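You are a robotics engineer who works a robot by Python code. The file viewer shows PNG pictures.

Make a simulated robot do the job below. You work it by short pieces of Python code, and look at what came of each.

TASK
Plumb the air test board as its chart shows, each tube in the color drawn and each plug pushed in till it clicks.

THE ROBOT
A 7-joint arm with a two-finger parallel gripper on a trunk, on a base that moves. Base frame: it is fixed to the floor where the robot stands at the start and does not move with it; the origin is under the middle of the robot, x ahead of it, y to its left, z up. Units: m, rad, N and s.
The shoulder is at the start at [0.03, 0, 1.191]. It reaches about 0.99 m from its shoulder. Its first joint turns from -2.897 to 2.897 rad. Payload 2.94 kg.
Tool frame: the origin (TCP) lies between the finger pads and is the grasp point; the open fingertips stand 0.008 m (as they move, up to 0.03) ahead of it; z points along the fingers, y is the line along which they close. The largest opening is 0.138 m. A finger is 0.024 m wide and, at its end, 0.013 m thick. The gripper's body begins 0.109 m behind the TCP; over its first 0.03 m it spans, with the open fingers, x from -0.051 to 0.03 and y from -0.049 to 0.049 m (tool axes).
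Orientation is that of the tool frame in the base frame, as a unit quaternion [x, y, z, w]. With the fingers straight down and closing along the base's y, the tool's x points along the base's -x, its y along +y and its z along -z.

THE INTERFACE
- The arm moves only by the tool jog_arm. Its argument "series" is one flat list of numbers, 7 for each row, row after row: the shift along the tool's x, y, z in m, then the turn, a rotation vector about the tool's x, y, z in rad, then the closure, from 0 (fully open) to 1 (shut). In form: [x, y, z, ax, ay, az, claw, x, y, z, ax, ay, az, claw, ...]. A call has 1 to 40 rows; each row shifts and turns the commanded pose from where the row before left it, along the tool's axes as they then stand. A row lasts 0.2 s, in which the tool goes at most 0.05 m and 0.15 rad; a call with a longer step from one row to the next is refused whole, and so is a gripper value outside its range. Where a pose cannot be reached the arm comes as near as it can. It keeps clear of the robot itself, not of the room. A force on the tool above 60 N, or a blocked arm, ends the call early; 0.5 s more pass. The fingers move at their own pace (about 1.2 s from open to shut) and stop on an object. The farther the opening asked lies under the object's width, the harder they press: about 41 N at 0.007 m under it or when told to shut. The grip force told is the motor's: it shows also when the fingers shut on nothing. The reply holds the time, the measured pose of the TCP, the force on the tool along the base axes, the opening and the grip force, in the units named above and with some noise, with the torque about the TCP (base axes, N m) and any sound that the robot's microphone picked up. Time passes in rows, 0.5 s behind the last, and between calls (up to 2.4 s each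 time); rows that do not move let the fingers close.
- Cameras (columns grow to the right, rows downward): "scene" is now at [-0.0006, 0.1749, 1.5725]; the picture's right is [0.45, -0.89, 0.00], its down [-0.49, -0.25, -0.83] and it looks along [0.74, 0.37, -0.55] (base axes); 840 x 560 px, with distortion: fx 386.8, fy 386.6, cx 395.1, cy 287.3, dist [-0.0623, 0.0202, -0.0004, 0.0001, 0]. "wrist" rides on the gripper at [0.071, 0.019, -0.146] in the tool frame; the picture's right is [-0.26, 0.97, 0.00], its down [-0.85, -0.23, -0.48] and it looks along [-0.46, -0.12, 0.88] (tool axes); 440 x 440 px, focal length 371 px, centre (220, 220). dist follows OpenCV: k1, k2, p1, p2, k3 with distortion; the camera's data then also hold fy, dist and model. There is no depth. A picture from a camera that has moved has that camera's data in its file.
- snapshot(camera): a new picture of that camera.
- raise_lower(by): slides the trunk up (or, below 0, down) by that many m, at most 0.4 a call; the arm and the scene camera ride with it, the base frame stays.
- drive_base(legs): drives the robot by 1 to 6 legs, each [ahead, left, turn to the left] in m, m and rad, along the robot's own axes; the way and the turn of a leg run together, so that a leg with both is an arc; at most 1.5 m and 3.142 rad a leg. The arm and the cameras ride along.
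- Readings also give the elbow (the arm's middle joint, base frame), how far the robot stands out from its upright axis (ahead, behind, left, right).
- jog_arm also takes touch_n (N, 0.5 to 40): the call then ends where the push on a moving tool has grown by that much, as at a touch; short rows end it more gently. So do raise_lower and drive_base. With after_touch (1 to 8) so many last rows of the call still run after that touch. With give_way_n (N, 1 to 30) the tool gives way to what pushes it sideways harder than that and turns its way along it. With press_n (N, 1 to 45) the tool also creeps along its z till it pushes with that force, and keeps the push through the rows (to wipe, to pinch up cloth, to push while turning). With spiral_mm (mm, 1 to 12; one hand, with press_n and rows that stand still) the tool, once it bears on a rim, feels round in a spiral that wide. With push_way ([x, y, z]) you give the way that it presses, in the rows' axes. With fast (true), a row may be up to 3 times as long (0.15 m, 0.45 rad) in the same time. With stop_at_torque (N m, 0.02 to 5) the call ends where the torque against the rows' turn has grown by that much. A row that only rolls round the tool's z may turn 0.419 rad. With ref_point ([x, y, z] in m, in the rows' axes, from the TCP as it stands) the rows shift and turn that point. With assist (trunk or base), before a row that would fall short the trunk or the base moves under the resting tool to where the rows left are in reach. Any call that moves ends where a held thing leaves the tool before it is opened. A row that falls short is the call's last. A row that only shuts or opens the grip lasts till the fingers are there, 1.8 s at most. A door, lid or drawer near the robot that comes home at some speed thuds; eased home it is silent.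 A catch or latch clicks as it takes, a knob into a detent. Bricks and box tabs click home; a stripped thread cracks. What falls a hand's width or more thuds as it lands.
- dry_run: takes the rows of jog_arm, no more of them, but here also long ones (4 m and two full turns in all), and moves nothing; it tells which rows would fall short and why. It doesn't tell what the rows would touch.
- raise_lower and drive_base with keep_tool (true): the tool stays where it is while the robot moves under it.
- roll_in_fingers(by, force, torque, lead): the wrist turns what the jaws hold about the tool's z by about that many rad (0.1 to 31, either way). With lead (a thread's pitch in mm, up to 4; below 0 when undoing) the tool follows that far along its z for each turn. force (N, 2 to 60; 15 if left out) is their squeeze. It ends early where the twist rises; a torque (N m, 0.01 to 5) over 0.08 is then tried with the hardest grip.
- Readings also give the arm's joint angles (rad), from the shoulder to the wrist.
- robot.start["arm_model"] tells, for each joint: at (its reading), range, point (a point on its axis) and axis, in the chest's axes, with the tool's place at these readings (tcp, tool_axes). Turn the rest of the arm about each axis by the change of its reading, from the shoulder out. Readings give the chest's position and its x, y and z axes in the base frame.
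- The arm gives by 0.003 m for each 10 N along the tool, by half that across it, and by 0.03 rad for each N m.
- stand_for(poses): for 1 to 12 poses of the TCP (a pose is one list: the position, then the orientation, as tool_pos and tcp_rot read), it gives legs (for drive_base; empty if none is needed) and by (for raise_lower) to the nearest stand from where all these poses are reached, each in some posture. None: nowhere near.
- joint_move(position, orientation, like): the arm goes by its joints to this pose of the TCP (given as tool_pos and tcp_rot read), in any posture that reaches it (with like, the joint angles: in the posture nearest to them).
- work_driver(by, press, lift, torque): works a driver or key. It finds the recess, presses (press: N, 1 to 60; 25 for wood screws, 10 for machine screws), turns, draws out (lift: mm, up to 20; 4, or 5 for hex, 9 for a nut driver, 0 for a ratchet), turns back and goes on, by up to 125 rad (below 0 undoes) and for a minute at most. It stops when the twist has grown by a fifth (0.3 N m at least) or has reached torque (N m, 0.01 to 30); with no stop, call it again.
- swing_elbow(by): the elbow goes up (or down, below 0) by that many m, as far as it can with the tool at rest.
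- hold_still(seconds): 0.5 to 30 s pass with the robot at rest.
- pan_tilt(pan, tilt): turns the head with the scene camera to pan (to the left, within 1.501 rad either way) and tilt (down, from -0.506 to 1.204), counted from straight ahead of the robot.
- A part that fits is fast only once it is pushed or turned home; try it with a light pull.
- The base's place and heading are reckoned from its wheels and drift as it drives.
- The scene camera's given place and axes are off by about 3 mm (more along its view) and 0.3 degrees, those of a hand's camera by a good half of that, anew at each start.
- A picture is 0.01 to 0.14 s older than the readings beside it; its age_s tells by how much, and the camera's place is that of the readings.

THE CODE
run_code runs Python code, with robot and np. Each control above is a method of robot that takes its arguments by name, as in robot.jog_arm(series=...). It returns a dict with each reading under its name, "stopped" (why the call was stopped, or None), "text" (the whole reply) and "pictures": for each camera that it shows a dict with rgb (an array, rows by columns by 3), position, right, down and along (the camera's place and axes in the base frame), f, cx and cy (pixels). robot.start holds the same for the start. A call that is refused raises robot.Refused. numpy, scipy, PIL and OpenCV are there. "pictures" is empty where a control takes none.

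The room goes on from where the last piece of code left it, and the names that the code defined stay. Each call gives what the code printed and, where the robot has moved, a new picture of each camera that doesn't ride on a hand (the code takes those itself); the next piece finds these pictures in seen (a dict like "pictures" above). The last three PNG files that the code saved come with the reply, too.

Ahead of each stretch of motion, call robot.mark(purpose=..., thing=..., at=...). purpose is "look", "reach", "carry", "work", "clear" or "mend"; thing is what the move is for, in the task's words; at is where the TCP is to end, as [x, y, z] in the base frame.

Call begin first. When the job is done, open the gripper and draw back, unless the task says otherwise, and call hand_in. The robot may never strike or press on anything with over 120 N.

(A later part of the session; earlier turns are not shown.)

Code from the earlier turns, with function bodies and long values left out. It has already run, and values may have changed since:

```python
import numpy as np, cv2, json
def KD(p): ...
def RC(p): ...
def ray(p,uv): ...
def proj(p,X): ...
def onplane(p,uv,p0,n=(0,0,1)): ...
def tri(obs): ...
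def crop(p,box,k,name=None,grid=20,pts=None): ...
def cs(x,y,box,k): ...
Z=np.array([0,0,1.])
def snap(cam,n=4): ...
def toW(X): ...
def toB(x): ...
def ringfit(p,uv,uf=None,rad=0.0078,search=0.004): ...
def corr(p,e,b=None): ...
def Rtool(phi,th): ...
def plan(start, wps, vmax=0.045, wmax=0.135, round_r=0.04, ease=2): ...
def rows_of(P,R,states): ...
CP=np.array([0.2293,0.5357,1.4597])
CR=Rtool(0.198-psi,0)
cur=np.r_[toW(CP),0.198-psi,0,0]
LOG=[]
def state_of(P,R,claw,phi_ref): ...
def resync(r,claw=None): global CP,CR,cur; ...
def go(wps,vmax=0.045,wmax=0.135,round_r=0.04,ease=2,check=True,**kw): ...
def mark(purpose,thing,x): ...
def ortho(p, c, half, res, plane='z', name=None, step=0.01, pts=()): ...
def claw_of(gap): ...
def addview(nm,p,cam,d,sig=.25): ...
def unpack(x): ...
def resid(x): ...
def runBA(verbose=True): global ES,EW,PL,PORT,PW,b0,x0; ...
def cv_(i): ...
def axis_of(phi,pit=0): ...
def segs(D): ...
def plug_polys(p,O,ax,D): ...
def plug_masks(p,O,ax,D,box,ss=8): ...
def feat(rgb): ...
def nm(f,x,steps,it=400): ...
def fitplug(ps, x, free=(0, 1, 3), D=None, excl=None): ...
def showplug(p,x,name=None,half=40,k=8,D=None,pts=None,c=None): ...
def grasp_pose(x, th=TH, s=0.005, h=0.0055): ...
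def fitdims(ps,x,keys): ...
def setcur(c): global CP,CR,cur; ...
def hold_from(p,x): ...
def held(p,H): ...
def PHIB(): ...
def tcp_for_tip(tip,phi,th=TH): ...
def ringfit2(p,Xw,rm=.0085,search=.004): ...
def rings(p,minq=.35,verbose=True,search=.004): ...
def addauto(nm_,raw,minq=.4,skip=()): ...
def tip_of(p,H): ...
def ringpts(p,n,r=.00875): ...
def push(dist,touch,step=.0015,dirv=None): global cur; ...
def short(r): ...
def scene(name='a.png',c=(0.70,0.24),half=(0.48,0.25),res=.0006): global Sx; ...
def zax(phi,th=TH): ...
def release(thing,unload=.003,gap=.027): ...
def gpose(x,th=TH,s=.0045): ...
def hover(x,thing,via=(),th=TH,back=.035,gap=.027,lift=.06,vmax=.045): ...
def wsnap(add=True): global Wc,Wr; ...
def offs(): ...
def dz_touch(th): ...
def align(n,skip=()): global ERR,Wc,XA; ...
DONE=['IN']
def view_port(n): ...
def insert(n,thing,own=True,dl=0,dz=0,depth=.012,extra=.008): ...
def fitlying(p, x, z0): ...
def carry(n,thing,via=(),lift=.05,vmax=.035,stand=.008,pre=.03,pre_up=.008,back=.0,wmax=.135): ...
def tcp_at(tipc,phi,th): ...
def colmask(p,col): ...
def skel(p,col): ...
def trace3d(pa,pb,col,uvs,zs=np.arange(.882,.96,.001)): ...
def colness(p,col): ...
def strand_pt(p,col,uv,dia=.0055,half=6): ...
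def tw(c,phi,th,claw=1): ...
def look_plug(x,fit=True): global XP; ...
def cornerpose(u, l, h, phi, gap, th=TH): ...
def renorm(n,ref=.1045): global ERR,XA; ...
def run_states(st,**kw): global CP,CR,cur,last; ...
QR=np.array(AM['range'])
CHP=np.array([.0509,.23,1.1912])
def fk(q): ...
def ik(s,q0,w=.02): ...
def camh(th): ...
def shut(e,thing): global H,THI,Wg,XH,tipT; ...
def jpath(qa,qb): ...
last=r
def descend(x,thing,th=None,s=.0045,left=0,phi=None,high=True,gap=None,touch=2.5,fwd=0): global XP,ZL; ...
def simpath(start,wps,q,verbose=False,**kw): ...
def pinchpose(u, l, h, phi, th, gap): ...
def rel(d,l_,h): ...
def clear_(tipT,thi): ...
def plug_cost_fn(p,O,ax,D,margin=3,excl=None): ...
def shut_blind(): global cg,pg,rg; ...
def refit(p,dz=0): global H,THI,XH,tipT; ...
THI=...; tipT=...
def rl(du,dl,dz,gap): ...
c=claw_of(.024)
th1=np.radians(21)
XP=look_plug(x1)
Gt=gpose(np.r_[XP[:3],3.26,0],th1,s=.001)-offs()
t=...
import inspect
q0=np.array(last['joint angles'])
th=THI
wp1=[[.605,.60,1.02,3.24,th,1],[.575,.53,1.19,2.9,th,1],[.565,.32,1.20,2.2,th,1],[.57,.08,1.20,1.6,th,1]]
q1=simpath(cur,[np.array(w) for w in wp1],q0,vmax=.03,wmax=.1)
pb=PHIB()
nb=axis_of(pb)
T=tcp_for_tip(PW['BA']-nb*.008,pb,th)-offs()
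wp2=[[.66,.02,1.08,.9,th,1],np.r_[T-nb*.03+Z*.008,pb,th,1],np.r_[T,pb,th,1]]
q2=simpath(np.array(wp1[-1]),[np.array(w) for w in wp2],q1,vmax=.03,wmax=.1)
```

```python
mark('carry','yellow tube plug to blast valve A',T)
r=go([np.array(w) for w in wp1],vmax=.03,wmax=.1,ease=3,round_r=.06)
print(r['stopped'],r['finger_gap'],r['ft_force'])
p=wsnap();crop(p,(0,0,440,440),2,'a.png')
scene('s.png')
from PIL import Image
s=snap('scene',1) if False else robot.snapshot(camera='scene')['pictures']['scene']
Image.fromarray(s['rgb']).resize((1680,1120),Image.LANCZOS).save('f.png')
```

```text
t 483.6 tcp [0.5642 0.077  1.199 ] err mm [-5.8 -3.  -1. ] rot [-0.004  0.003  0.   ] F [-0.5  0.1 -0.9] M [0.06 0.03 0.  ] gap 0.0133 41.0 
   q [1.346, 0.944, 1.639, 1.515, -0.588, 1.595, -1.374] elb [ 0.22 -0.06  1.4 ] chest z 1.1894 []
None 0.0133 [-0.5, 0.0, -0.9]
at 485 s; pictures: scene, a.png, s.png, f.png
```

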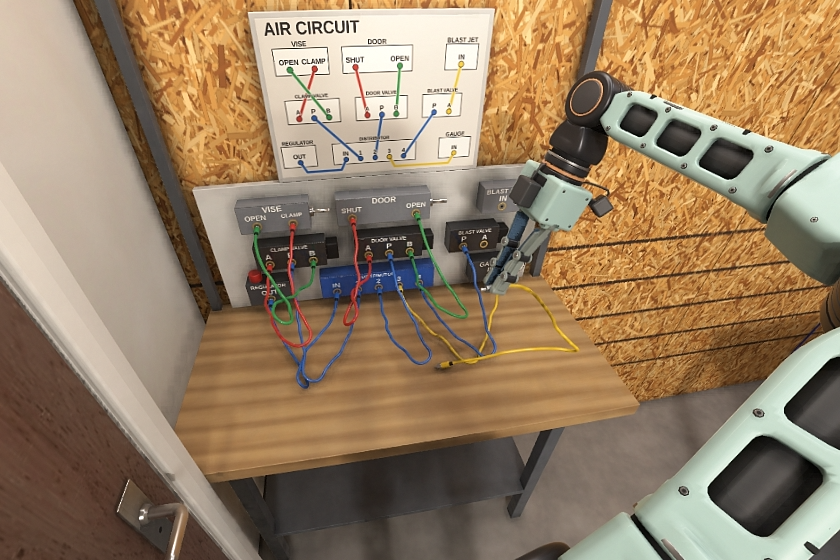

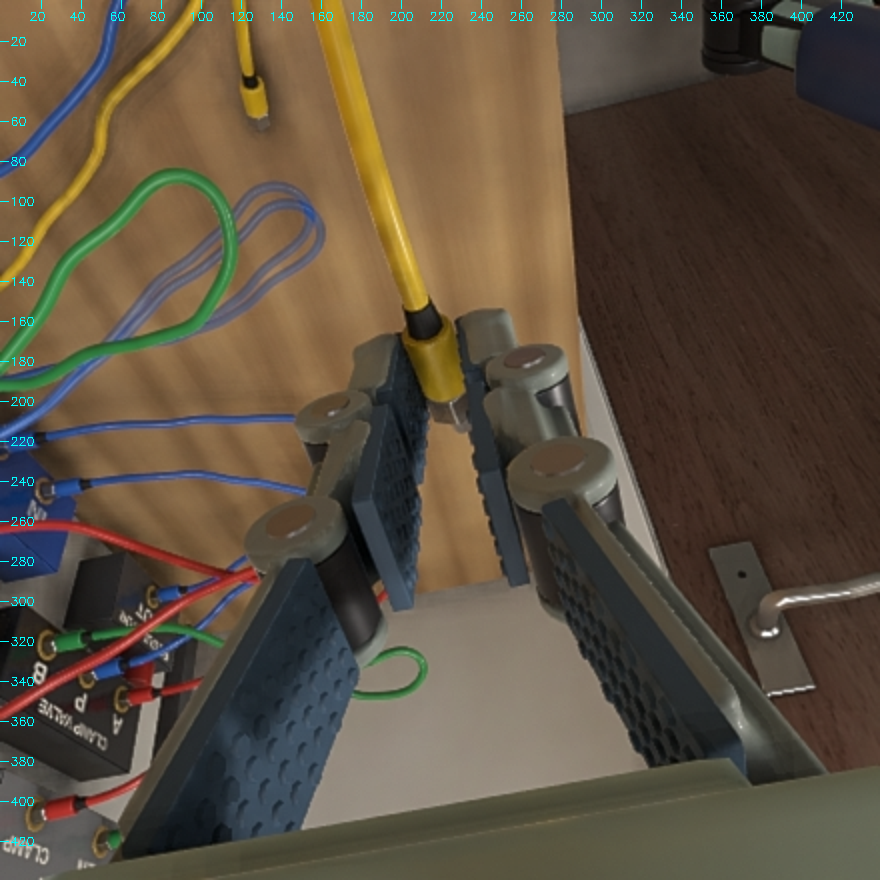

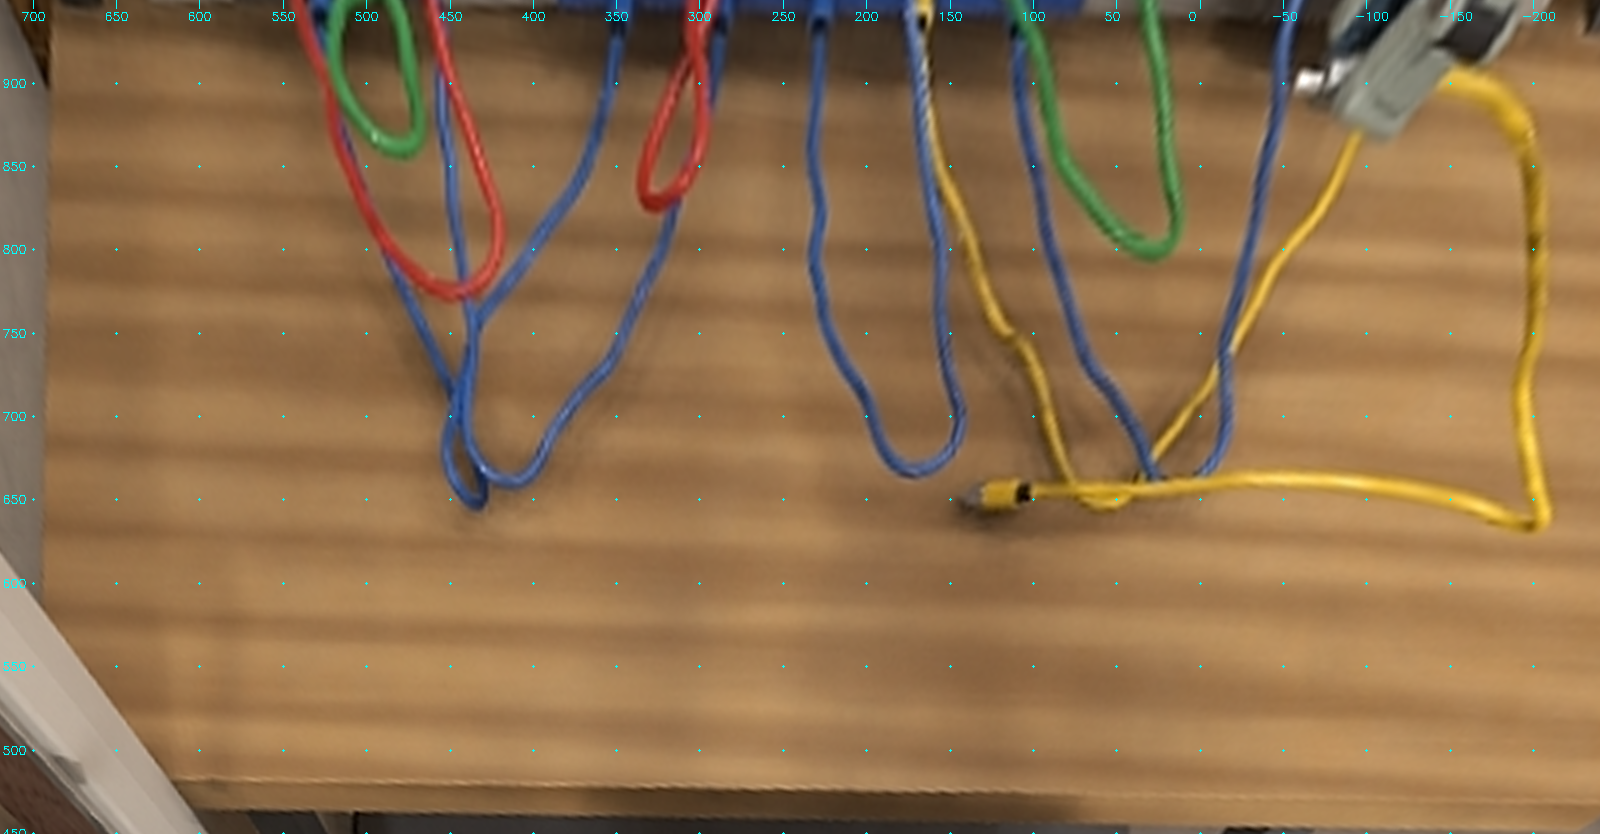

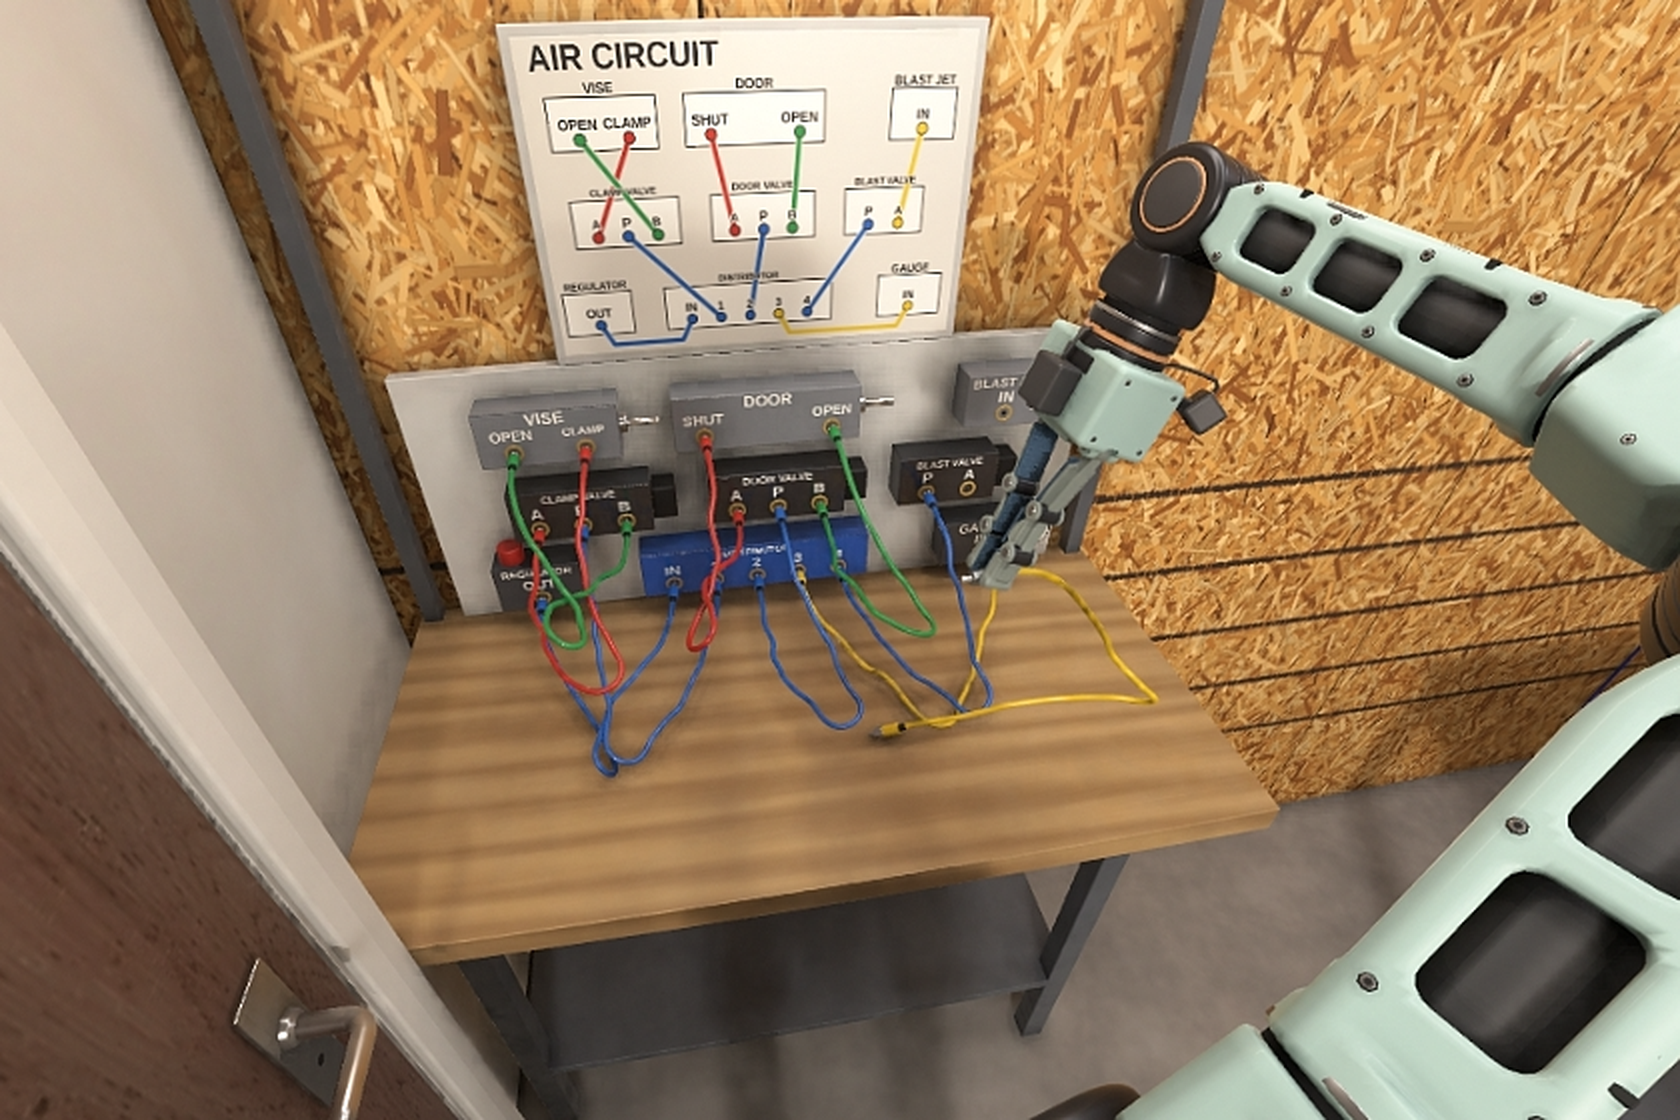

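```python
via=[[.53,.01,1.17,1.42],[.58,-.035,1.12,1.1],[.72,-.07,1.09,.75],[.79,-.06,1.08,.25]]
q1=np.array(last['joint angles'])
q2=simpath(cur,[np.r_[v,THI,1] for v in via]+[np.array(w) for w in wp2[1:]],q1,vmax=.03,wmax=.11)
print(q2.round(2))
carry('BA','yellow tube plug to blast valve A',via=via,lift=0,vmax=.03,wmax=.11)
scene('s.png')
```

```text
rows 20 worst err 0.000 qmin [ 0.63  0.95  0.99  0.63 -0.85  1.12 -1.37] qmax [ 1.53  1.2   1.63  1.59 -0.59  1.58 -0.08]
[ 0.63  1.2   0.99  0.63 -0.85  1.2  -0.12]
t 489.2 tcp [ 0.8548 -0.0435  1.0686] err mm [-6.  -3.1  0.7] rot [-0.007 -0.003  0.005] F [ 0.1  0.1 -0.1] M [ 0.01 -0.05  0.01] gap 0.0133 41.8 
   q [0.658, 1.169, 0.969, 0.705, -0.831, 1.164, -0.105] elb [0.41 0.03 1.31] chest z 1.1915 []
   ring BP d(l,z) mm [ 0.3 -1.1] q 0.62 r 9.01 w 4.00
   ring BA d(l,z) mm [-0.1 -1. ] q 0.40 r 8.72 w 4.24
   ring GI d(l,z) mm [-0.2 -1.9] q 0.36 r 8.77 w 4.37
rms 0.33 ew [-0.0012  0.0002  0.0022 -0.0005  0.0028 -0.0002] 
plane [ 0.9042  0.0165 -0.0008] [0.0008 0.0013 0.0018] rows [0.9342 1.0395 1.1445] [0.0013 0.0013 0.0013]
   own ring d(l,z) [ 0.  -0.1] q 0.40 r 8.74
   port-tip (ahead,left,up) mm [ 9.7  0.6 -0.9] yaw,pitch [ 0.004 -0.001] | refit in hand d [ 0.  -0.3 -0.5] 0.016 cost 0.71
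at 489 s; pictures: scene, b.png, a.png, s.png
```

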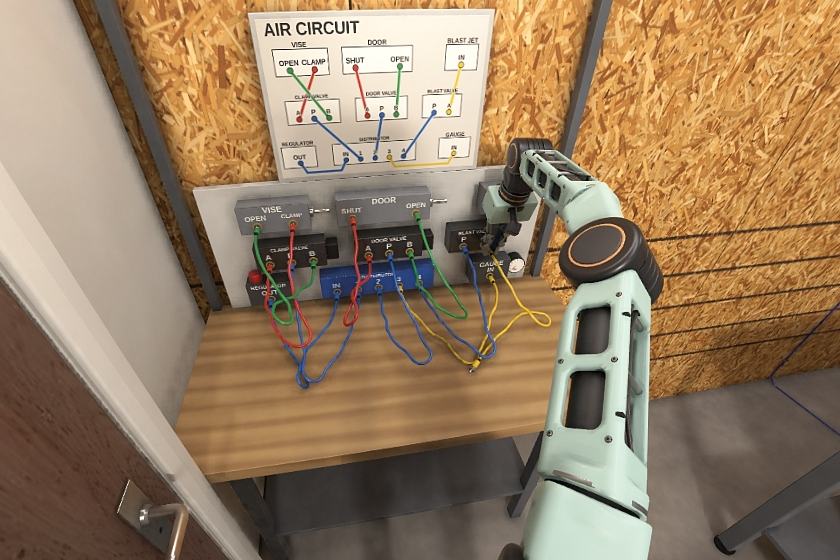

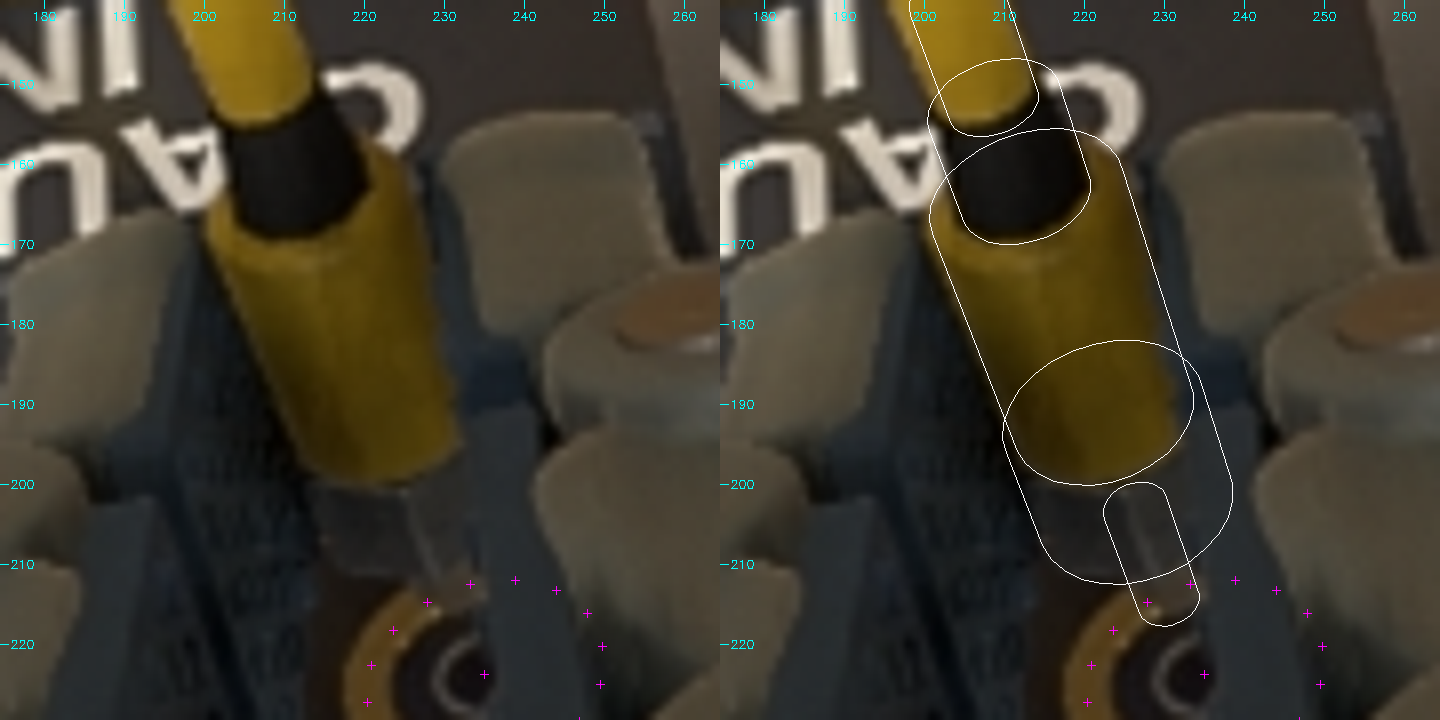

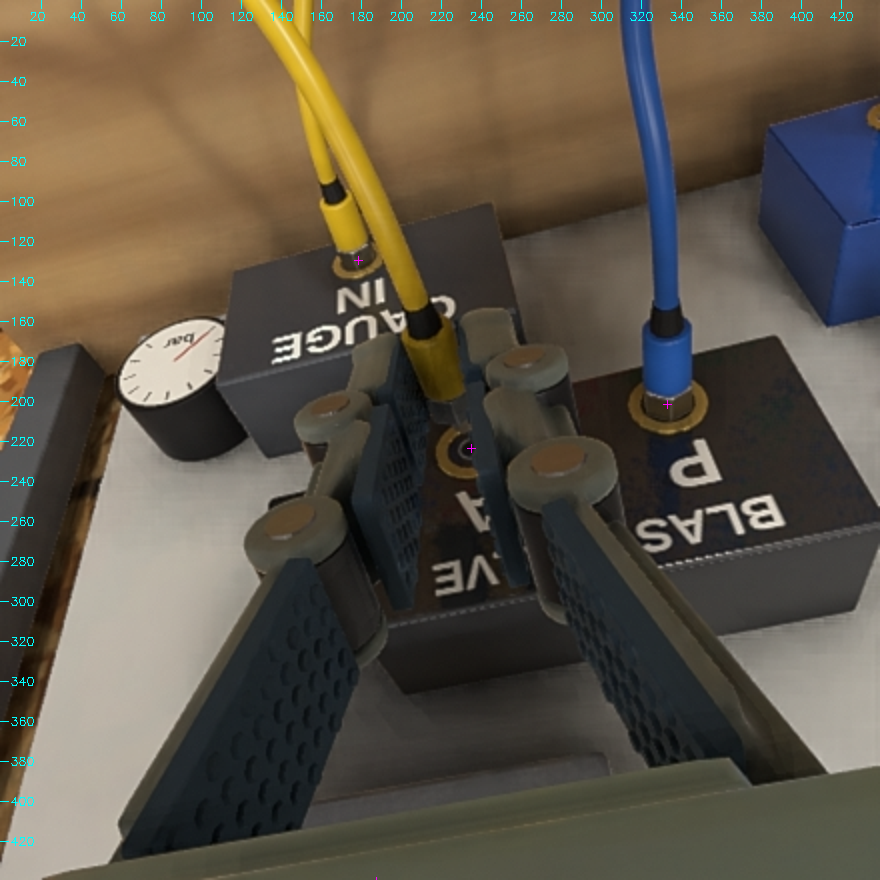

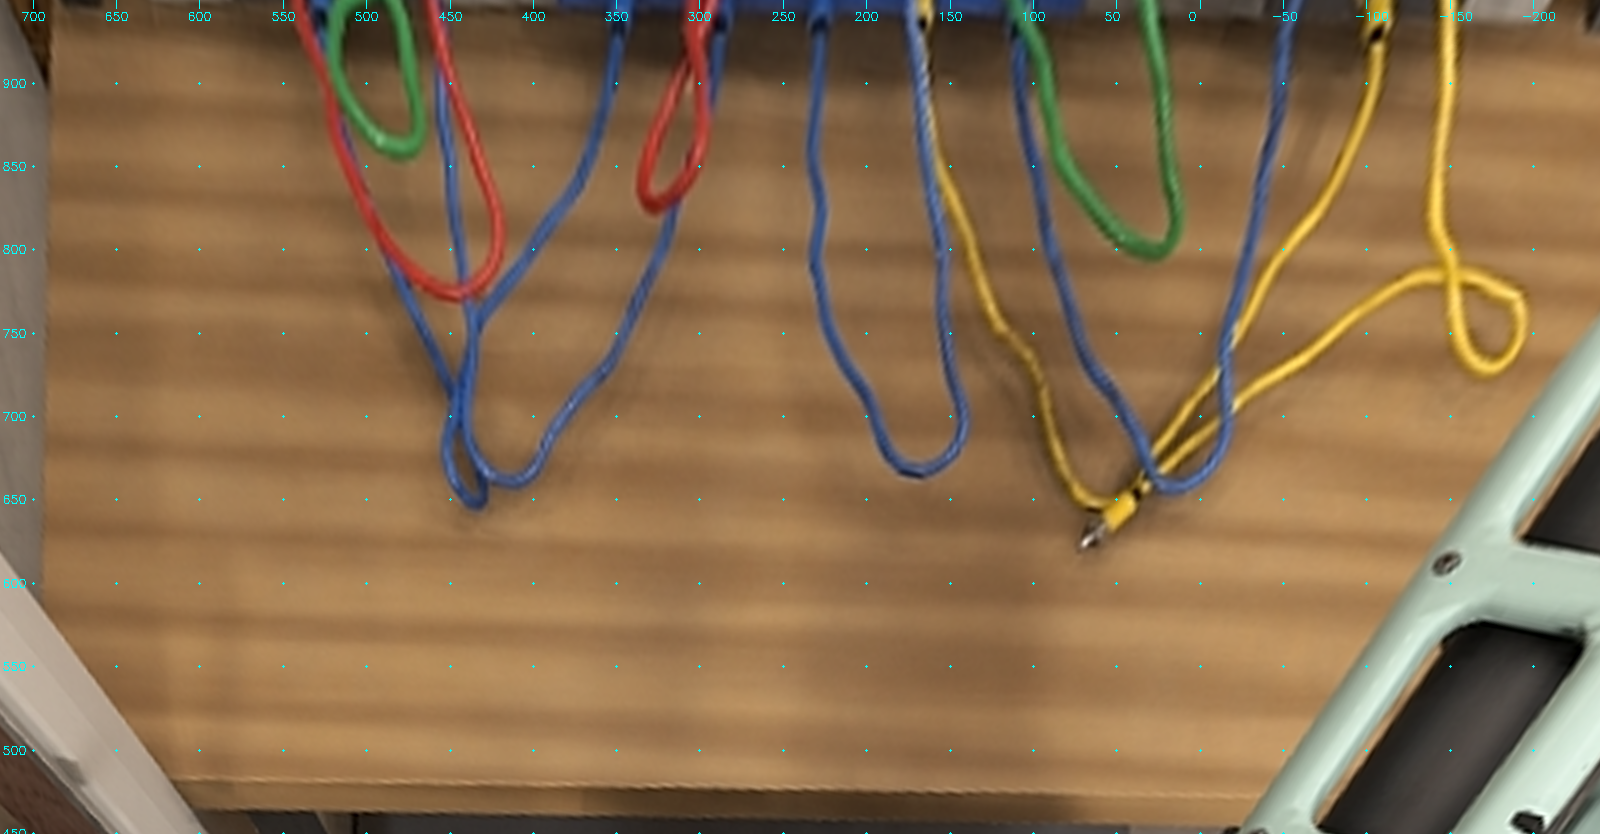

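```python
ims=[robot.snapshot(camera='scene')['pictures']['scene']['rgb'].astype(float) for _ in range(8)]
m=np.mean(ims,0).astype(np.uint8)
Image.fromarray(m[290:390,430:570]).resize((1400,1000),Image.BICUBIC).save('f.png')
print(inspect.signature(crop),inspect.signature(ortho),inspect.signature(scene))
```

```text
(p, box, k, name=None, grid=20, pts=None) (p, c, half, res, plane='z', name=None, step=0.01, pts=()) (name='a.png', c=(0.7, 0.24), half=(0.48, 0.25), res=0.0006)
at 489 s; pictures: f.png
```

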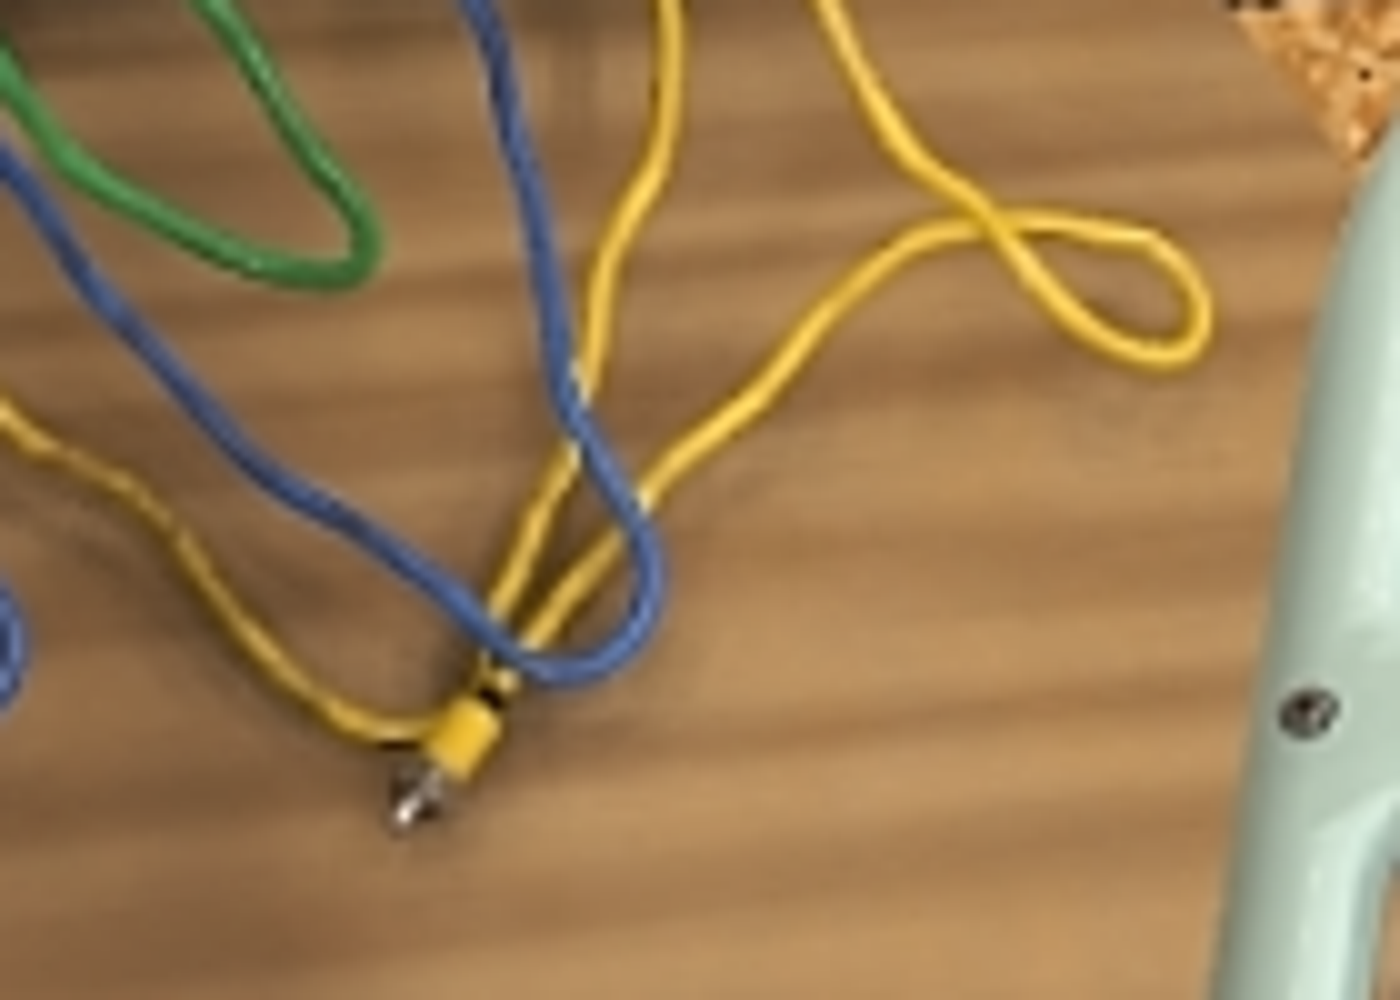

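```python
ok=insert('BA','yellow tube plug in blast valve A',dz=.0003)
print(ok,DONE)
```

```text
correcting (left,up) mm [ 0.7 -1.4]
t 491.3 tcp [ 0.8695 -0.0422  1.0657] err mm [-6.9 -2.1 -0.8] rot [-0.004  0.003  0.003] F [-2.8 -0.3 -0.3] M [-0.01  0.06  0.  ] gap 0.0133 41.1 
   q [0.567, 1.237, 0.958, 0.506, -0.829, 1.236, -0.171] elb [0.43 0.05 1.29] chest z 1.1915 []
   depth mm 5.0
t 493.0 tcp [ 0.8743 -0.043   1.0662] err mm [-16.1  -2.7  -0.3] rot [-0.002  0.015 -0.001] F [-13.2  -0.7  -1.6] M [ 0.    0.34 -0.03] gap 0.0133 40.7 
   q [0.41, 1.346, 0.894, 0.141, -0.773, 1.372, -0.3] elb [0.46 0.09 1.25] chest z 1.1924 ['out of reach, approached as far as the arm can: row 7 (row 7: the arm is stretched; short by 0.003 m and 0.0 r']
   depth mm 9.9
   NO CLICK
False ['IN', 'RO', 'CP', 'D1', 'CA', 'VC', 'CB', 'VO', 'D2', 'DP', 'DA', 'DS', 'D4', 'BP', 'D3', 'GI', 'DB', 'DO']
at 493 s; pictures: scene, b.png
```

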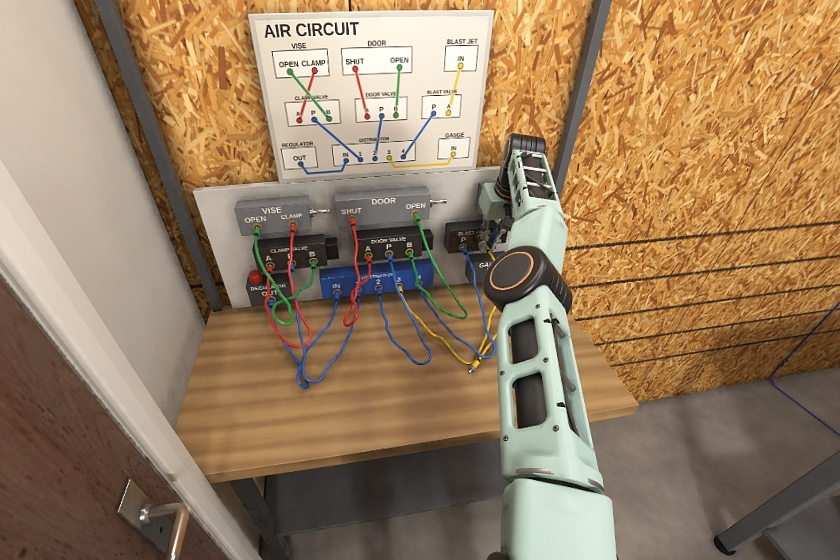

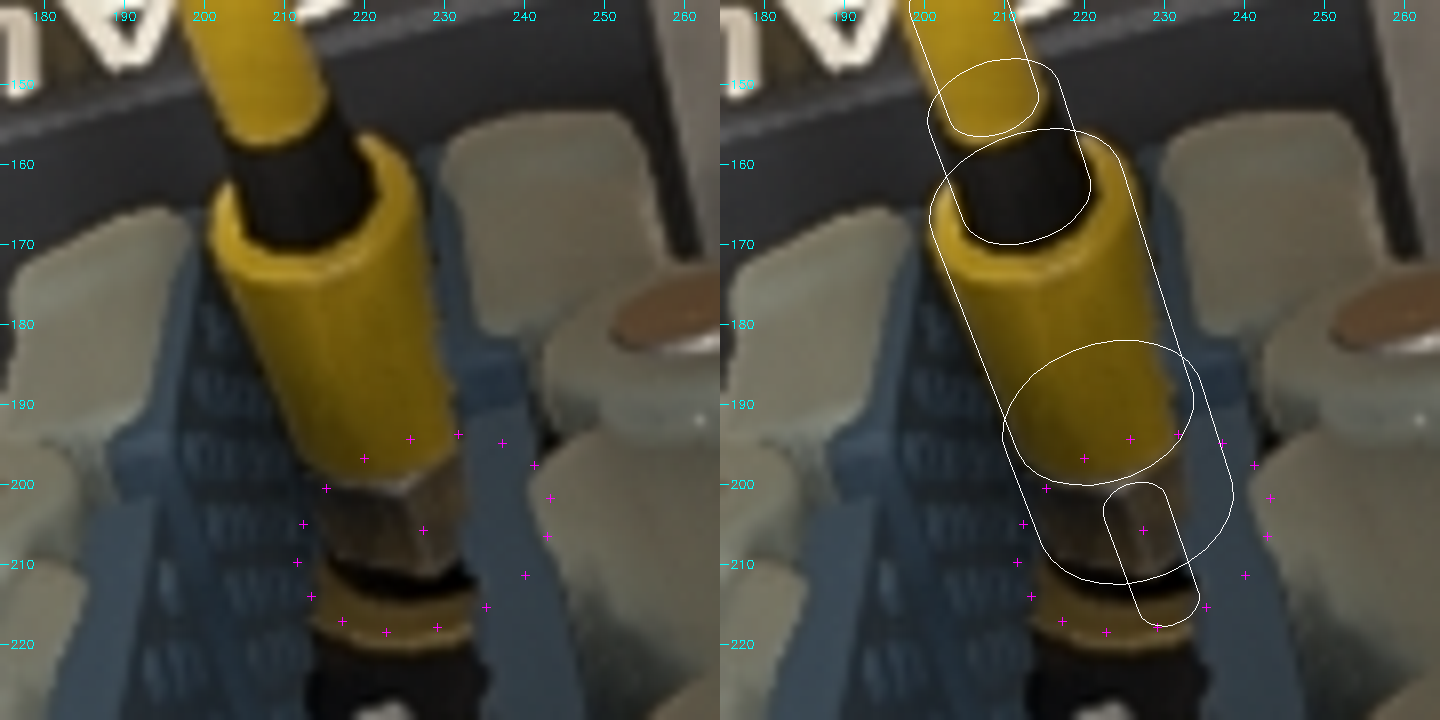

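```python
print(last['text'])
print(cur,CP,toW(CP))
```

```text
time: 493.0
tool_pos: [0.8638, 0.1419, 1.0662]
tcp_rot: [-0.096, 0.98, 0.016, 0.174]
ft_force: [-12.7, -3.5, -1.6]
moment: [-0.07, 0.33, -0.03]
finger_gap: 0.0133
finger_force: 40.7
joint angles: [0.41, 1.346, 0.894, 0.141, -0.773, 1.372, -0.3]
elbow: [0.4319, 0.1859, 1.2525]
out of reach, approached as far as the arm can: row 7 (row 7: the arm is stretched; short by 0.003 m and 0.0 rad)
joints allow a turn about the tool's z of: [3.316, -2.793]
trunk travel left (down, up): [-0.41, 0.044]
robot x, y, heading: [0.0503, 0.2283, 0.198]
stands out: [0.801, 0.283, 0.283, 0.292]
chest position: [0.0504, 0.2287, 1.1924]
chest axes: [[0.9805, 0.1964, 0.0014], [-0.1964, 0.9805, 0.0003], [-0.0013, -0.0005, 1.0]]
head pan, tilt: [-0.169, 0.66]
[ 0.8904 -0.0403  1.0665 -0.0163  0.3665  1.    ] [0.879  0.148  1.0665] [ 0.8904 -0.0403  1.0665]
at 493 s; pictures: none, as the robot has not moved
```

```python
for c,r in LOG:
    if 'snap' in r['text'] or 'click' in r['text']:
        print(c[:3].round(4),(toW(np.array(r['tool_pos']))-c[:3]).round(4),toW(np.array(r['ft_force'])).round(1),r['stopped'] and r['stopped'][:50])
a=cur.copy();a[:3]+=axis_of(PHIB())*.008
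print(robot.dry_run(series=rows_of(CP,CR,plan(cur,[a],vmax=.002,ease=0)))['text'])
```

```text
[0.8861 0.3464 0.9611] [-0.0072 -0.0011 -0.0016] [-12.   -0.2   0.5] None
[0.8942 0.5174 0.9585] [-0.0102 -0.0024  0.0008] [-15.   -2.2   1.9] None
[0.8867 0.4477 1.0643] [-0.0073 -0.0022  0.0011] [-9.5  0.1 -0.9] None
[0.8797 0.2943 0.9576] [-0.0079 -0.0026  0.0007] [-13.7   0.6   1.3] None
[0.888  0.4988 1.0599] [-0.0099 -0.0014  0.0006] [-18.   -1.6   0.3] None
[0.8875 0.4248 1.1651] [-0.0094  0.0008 -0.0004] [-19.7   0.2   0.9] None
[0.8815 0.3957 1.0683] [-0.0025 -0.0026 -0.0047] [-10.5  -1.2  -1.4] None
[0.8811 0.5072 1.1737] [-0.003   0.     -0.0042] [-10.9  -1.7  -0.9] None
[0.8825 0.2372 0.9601] [-0.008  -0.0019 -0.0008] [-11.1  -1.2   1.5] None
[0.8832 0.2076 1.0642] [-0.0054 -0.002   0.0001] [-11.4  -2.1   0.5] None
[0.8819 0.2575 1.0623] [-0.0087  0.0006 -0.0019] [-13.5  -2.1  -0.3] None
[0.8865 0.2906 1.1726] [-0.0089 -0.0019 -0.0008] [-14.3  -0.1  -1.7] None
[0.885  0.1258 0.9613] [-0.0103  0.0005 -0.0023] [-13.6  -0.5   2.5] None
[0.887  0.0162 1.0662] [-0.01   -0.0035 -0.001 ] [-15.1   1.6  -0.8] None
[0.8851 0.1834 0.961 ] [-0.0075 -0.0036 -0.0017] [-14.2  -0.3  -0.1] None
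[ 0.8829 -0.0724  0.962 ] [-0.009  -0.0023 -0.0019] [-16.1   1.5   0.8] None
[0.8828 0.1562 1.0662] [-0.0077 -0.0027 -0.0024] [-11.4   0.2  -0.7] None
[0.889  0.1413 1.1704] [-0.0102 -0.0001  0.0004] [-14.3  -0.4  -1.6] None
would fall short: row 5 (row 5: the arm is stretched; short by 0.003 m and 0.0 rad; no clear posture reaches the last pose from here; it does with the base 0.1 m ahead and 0.0 to the left; it does with the tool turned by [0.052, -0.262, 0.0] rad about the base axes; with assist the robot looks for a place from which the rows are in reach)
at 493 s; pictures: scene
```

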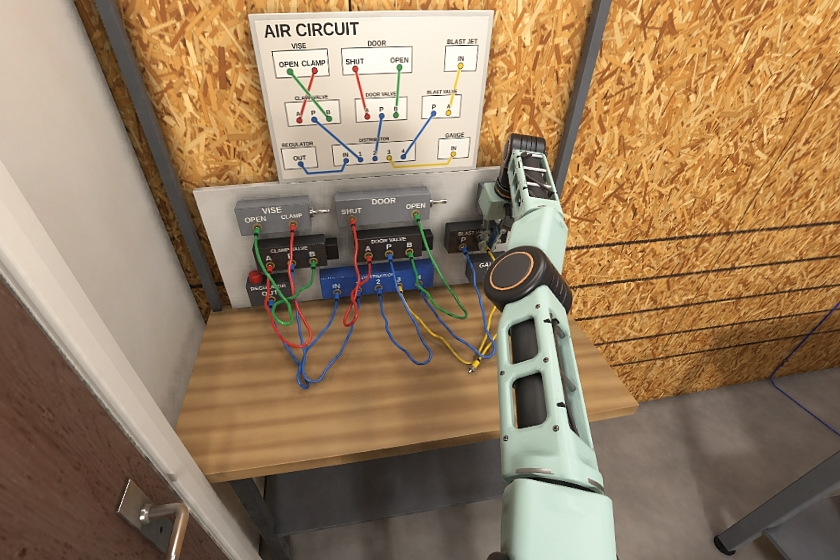

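```python
q=np.array(last['joint angles']);P,Rt,pts=fk(q);print(pts.round(3),toW(P).round(4),CHP,last['chest position'],QR[3])
CHP0=CHP.copy()
def maxreach(dz):
    global CHP
    CHP=np.array(last['chest position'])+[0,0,dz];out=[]
    for d in np.arange(-.012,.016,.002):
        s=cur.copy();s[0]+=d;qq,err=ik(s,q,w=.002);out.append((round(s[0],4),round(err/30*1e3,1),qq[3].round(2)))
    CHP=CHP0.copy();return out
for dz in (0,.04): print(dz,[(float(a),float(b),float(c)) for a,b,c in maxreach(dz)])
```

```text
[[ 0.128  0.214  1.051]
 [ 0.128  0.214  1.191]
 [ 0.224  0.17   1.215]
 [ 0.463  0.092  1.251]
 [ 0.558  0.034  1.287]
 [ 0.782 -0.039  1.319]
 [ 0.806 -0.04   1.254]] [ 0.8753 -0.041   1.0638] [0.0509 0.23   1.1912] [0.0504, 0.2287, 1.1924] [0.0349 2.5656]
0 [(0.8784, 0.0, 0.06), (0.8804, 0.2, 0.19), (0.8824, 1.3, 0.19), (0.8844, 2.4, 0.19), (0.8864, 3.5, 0.19), (0.8884, 4.6, 0.19), (0.8904, 5.7, 0.19), (0.8924, 6.8, 0.19), (0.8944, 7.8, 0.19), (0.8964, 8.9, 0.19), (0.8984, 10.0, 0.19), (0.9004, 11.2, 0.19), (0.9024, 12.3, 0.19), (0.9044, 13.4, 0.19)]
0.04 [(0.8784, 0.0, 0.48), (0.8804, 0.0, 0.45), (0.8824, 0.0, 0.4), (0.8844, 0.0, 0.34), (0.8864, 0.0, 0.23), (0.8884, 1.0, 0.19), (0.8904, 2.1, 0.19), (0.8924, 3.3, 0.19), (0.8944, 4.4, 0.19), (0.8964, 5.5, 0.19), (0.8984, 6.6, 0.19), (0.9004, 7.8, 0.19), (0.9024, 8.9, 0.19), (0.9044, 10.0, 0.19)]
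at 493 s; pictures: none, as the robot has not moved
```

```python
mark('work','push yellow tube plug in blast valve A till it clicks',np.array([.878,-.042,1.066]))
r=robot.raise_lower(by=.04,keep_tool=True);last=r
print(r['text']);print(toW(np.array(r['tool_pos'])).round(4),toW(np.array(r['ft_force'])).round(1))
view_port('BA')
```

```text
time: 494.4
tool_pos: [0.865, 0.1427, 1.0664]
tcp_rot: [-0.096, 0.98, 0.017, 0.174]
ft_force: [-13.8, -1.6, -0.4]
moment: [-0.06, 0.35, 0.02]
finger_gap: 0.0128
finger_force: 40.8
joint angles: [0.38, 1.395, 1.112, 0.056, -0.993, 1.391, -0.332]
elbow: [0.4378, 0.2023, 1.2502]
out of reach, approached as far as the arm can: row 1
trunk travel left (down, up): [-0.425, 0.029]
robot x, y, heading: [0.0504, 0.2283, 0.198]
stands out: [0.801, 0.283, 0.283, 0.292]
chest position: [0.0501, 0.2295, 1.2043]
chest axes: [[0.9805, 0.1965, 0.0016], [-0.1965, 0.9805, 0.0], [-0.0015, -0.0003, 1.0]]
head pan, tilt: [-0.169, 0.66]
[ 0.8757 -0.0425  1.0664] [-13.8   1.3  -0.4]
at 494 s; pictures: scene, b.png
```

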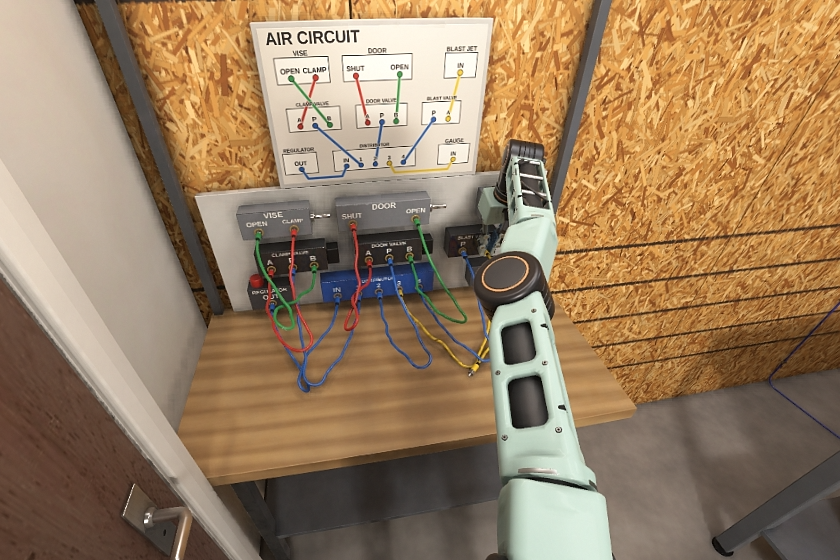

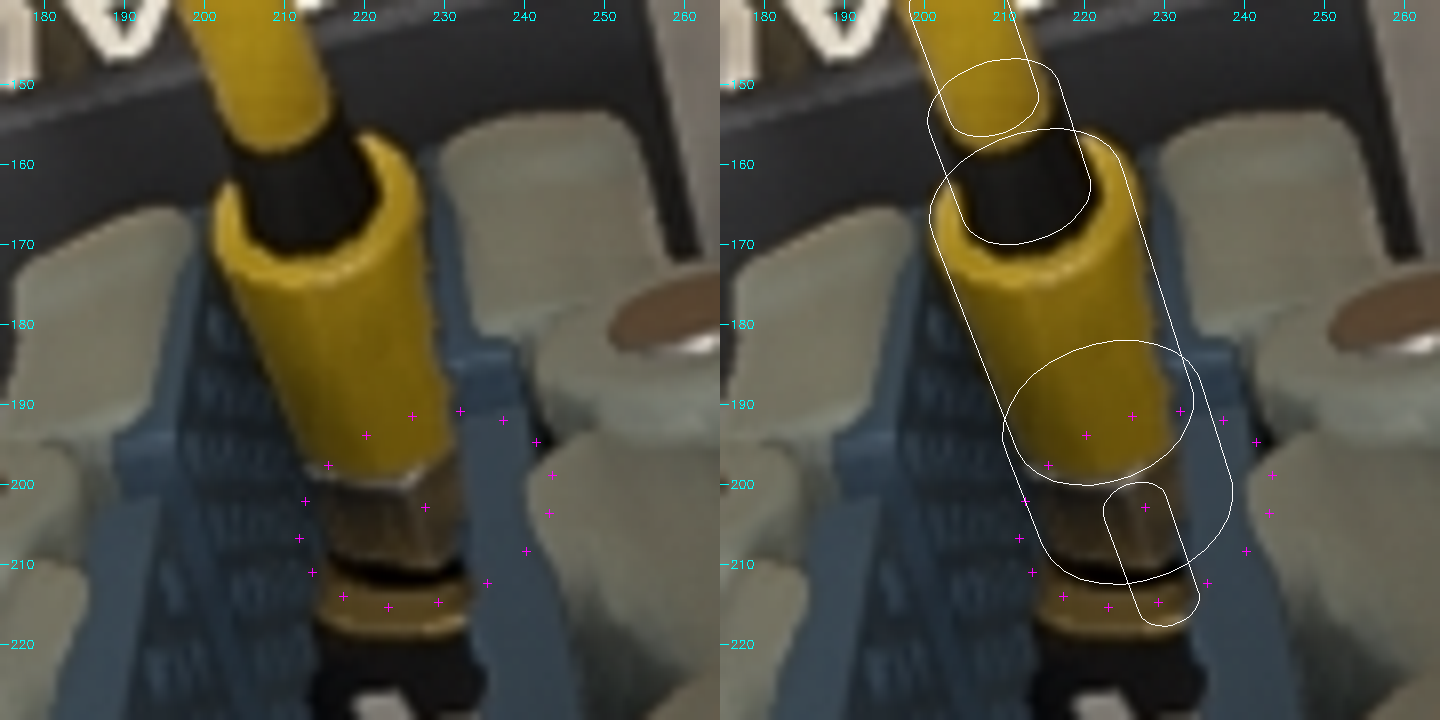

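```python
nb=axis_of(PHIB())
for d in (-.004,0,.002,.004,.006,.008,.012,.02):
    a=cur.copy();a[:3]+=nb*d
    print(d,robot.dry_run(series=rows_of(CP,CR,[a]))['text'][:330])
```

```text
-0.004 every row is in reach
0 every row is in reach
0.002 every row is in reach
0.004 would fall short: row 1 (row 1: the arm is stretched; short by 0.003 m and 0.0 rad; no clear posture reaches the last pose from here; it does with the base 0.1 m ahead and 0.0 to the left; it does with the tool turned by [0.052, -0.262, 0.0] rad about the base axes; with assist the robot looks for a place from which the rows are
0.006 would fall short: row 1 (row 1: the arm is stretched; short by 0.005 m and 0.0 rad; no clear posture reaches the last pose from here; it does with the base 0.1 m ahead and 0.0 to the left; it does with the tool turned by [0.052, -0.262, 0.0] rad about the base axes; with assist the robot looks for a place from which the rows are
0.008 would fall short: row 1 (row 1: the arm is stretched; short by 0.007 m and 0.0 rad; no clear posture reaches the last pose from here; it does with the base 0.1 m ahead and 0.0 to the left; it does with the tool turned by [0.052, -0.262, 0.0] rad about the base axes; with assist the robot looks for a place from which the rows are
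0.012 would fall short: row 1 (row 1: the arm is stretched; short by 0.011 m and 0.0 rad; no clear posture reaches the last pose from here; it does with the base 0.1 m ahead and 0.0 to the left; it does with the tool turned by [0.052, -0.262, 0.0] rad about the base axes; with assist the robot looks for a place from which the rows are
0.02 would fall short: row 1 (row 1: the arm is stretched; short by 0.019 m and 0.0 rad; no clear posture reaches the last pose from here; it does with the base 0.1 m ahead and 0.0 to the left; it does with the tool turned by [0.105, -0.506, 0.0] rad about the base axes; with assist the robot looks for a place from which the rows are
at 494 s; pictures: scene
```

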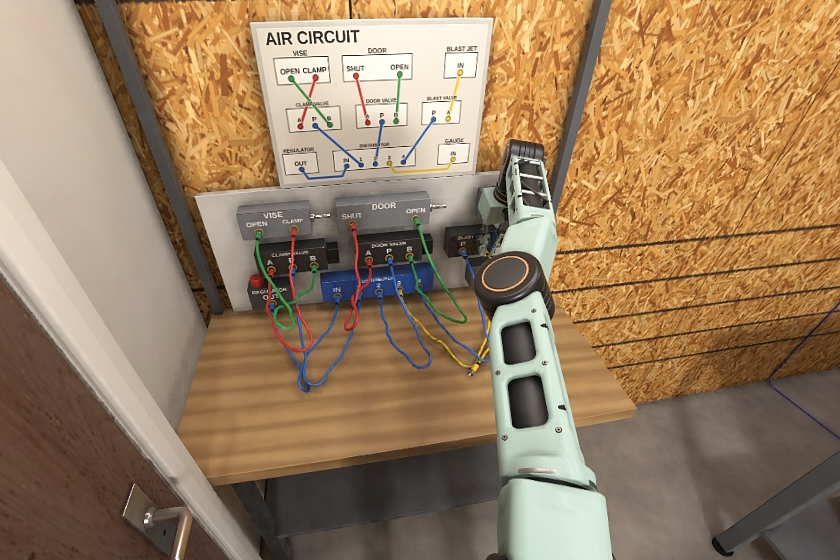

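```python
r=robot.raise_lower(by=.028,keep_tool=True);last=r
print(r['text']);print(toW(np.array(r['tool_pos'])).round(4),toW(np.array(r['ft_force'])).round(1))
heard='snap' in r['text'] or 'click' in r['text']
dm=0
for d in (.001,.002,.003,.004,.005,.006,.007):
    a=cur.copy();a[:3]+=nb*d
    t=robot.dry_run(series=rows_of(CP,CR,[a]))['text']
    if 'every row' in t: dm=d
print('can push',dm)
if not heard and dm>=.004:
    a=cur.copy();a[:3]+=nb*min(dm-.001,.005)
    r=run_states(plan(cur,[a],vmax=.002,ease=0),touch_n=15)
    print(r['text'])
view_port('BA')
```

```text
time: 496.8
tool_pos: [0.8653, 0.1426, 1.0665]
tcp_rot: [-0.097, 0.98, 0.017, 0.173]
ft_force: [-4.9, 0.8, 1.6]
moment: [0.06, -0.05, 0.11]
finger_gap: 0.0128
finger_force: 40.7
joint angles: [0.375, 1.412, 1.285, 0.038, -1.164, 1.391, -0.34]
elbow: [0.4396, 0.2061, 1.262]
out of reach, approached as far as the arm can: row 1
trunk travel left (down, up): [-0.434, 0.02]
robot x, y, heading: [0.0504, 0.2283, 0.198]
stands out: [0.801, 0.283, 0.283, 0.293]
chest position: [0.0516, 0.2291, 1.2128]
chest axes: [[0.9805, 0.1967, 0.0009], [-0.1967, 0.9805, 0.0002], [-0.0009, -0.0003, 1.0]]
head pan, tilt: [-0.169, 0.66]
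[ 0.8759 -0.0427  1.0665] [-4.6  1.8  1.6]
can push 0.004
t 497.8 tcp [ 0.8761 -0.0426  1.0666] err mm [-17.4  -2.3   0.1] rot [-0.001  0.025  0.001] F [-8.7  1.3  3.1] M [0.   0.05 0.05] gap 0.0128 40.7 
   q [0.466, 1.386, 1.29, 0.232, -1.175, 1.358, -0.246] elb [0.46 0.08 1.27] chest z 1.2134 []
time: 497.8
tool_pos: [0.8654, 0.1427, 1.0666]
tcp_rot: [-0.097, 0.981, 0.016, 0.169]
ft_force: [-8.8, -0.6, 3.1]
moment: [-0.01, 0.05, 0.05]
finger_gap: 0.0128
finger_force: 40.7
joint angles: [0.466, 1.386, 1.29, 0.232, -1.175, 1.358, -0.246]
elbow: [0.4324, 0.1741, 1.2719]
joints allow a turn about the tool's z of: [3.142, -2.793]
trunk travel left (down, up): [-0.434, 0.02]
robot x, y, heading: [0.0503, 0.2283, 0.198]
stands out: [0.801, 0.283, 0.283, 0.293]
chest position: [0.0509, 0.2284, 1.2134]
chest axes: [[0.9805, 0.1965, 0.0016], [-0.1965, 0.9805, 0.0002], [-0.0015, -0.0005, 1.0]]
head pan, tilt: [-0.169, 0.66]
at 498 s; pictures: scene, b.png
```

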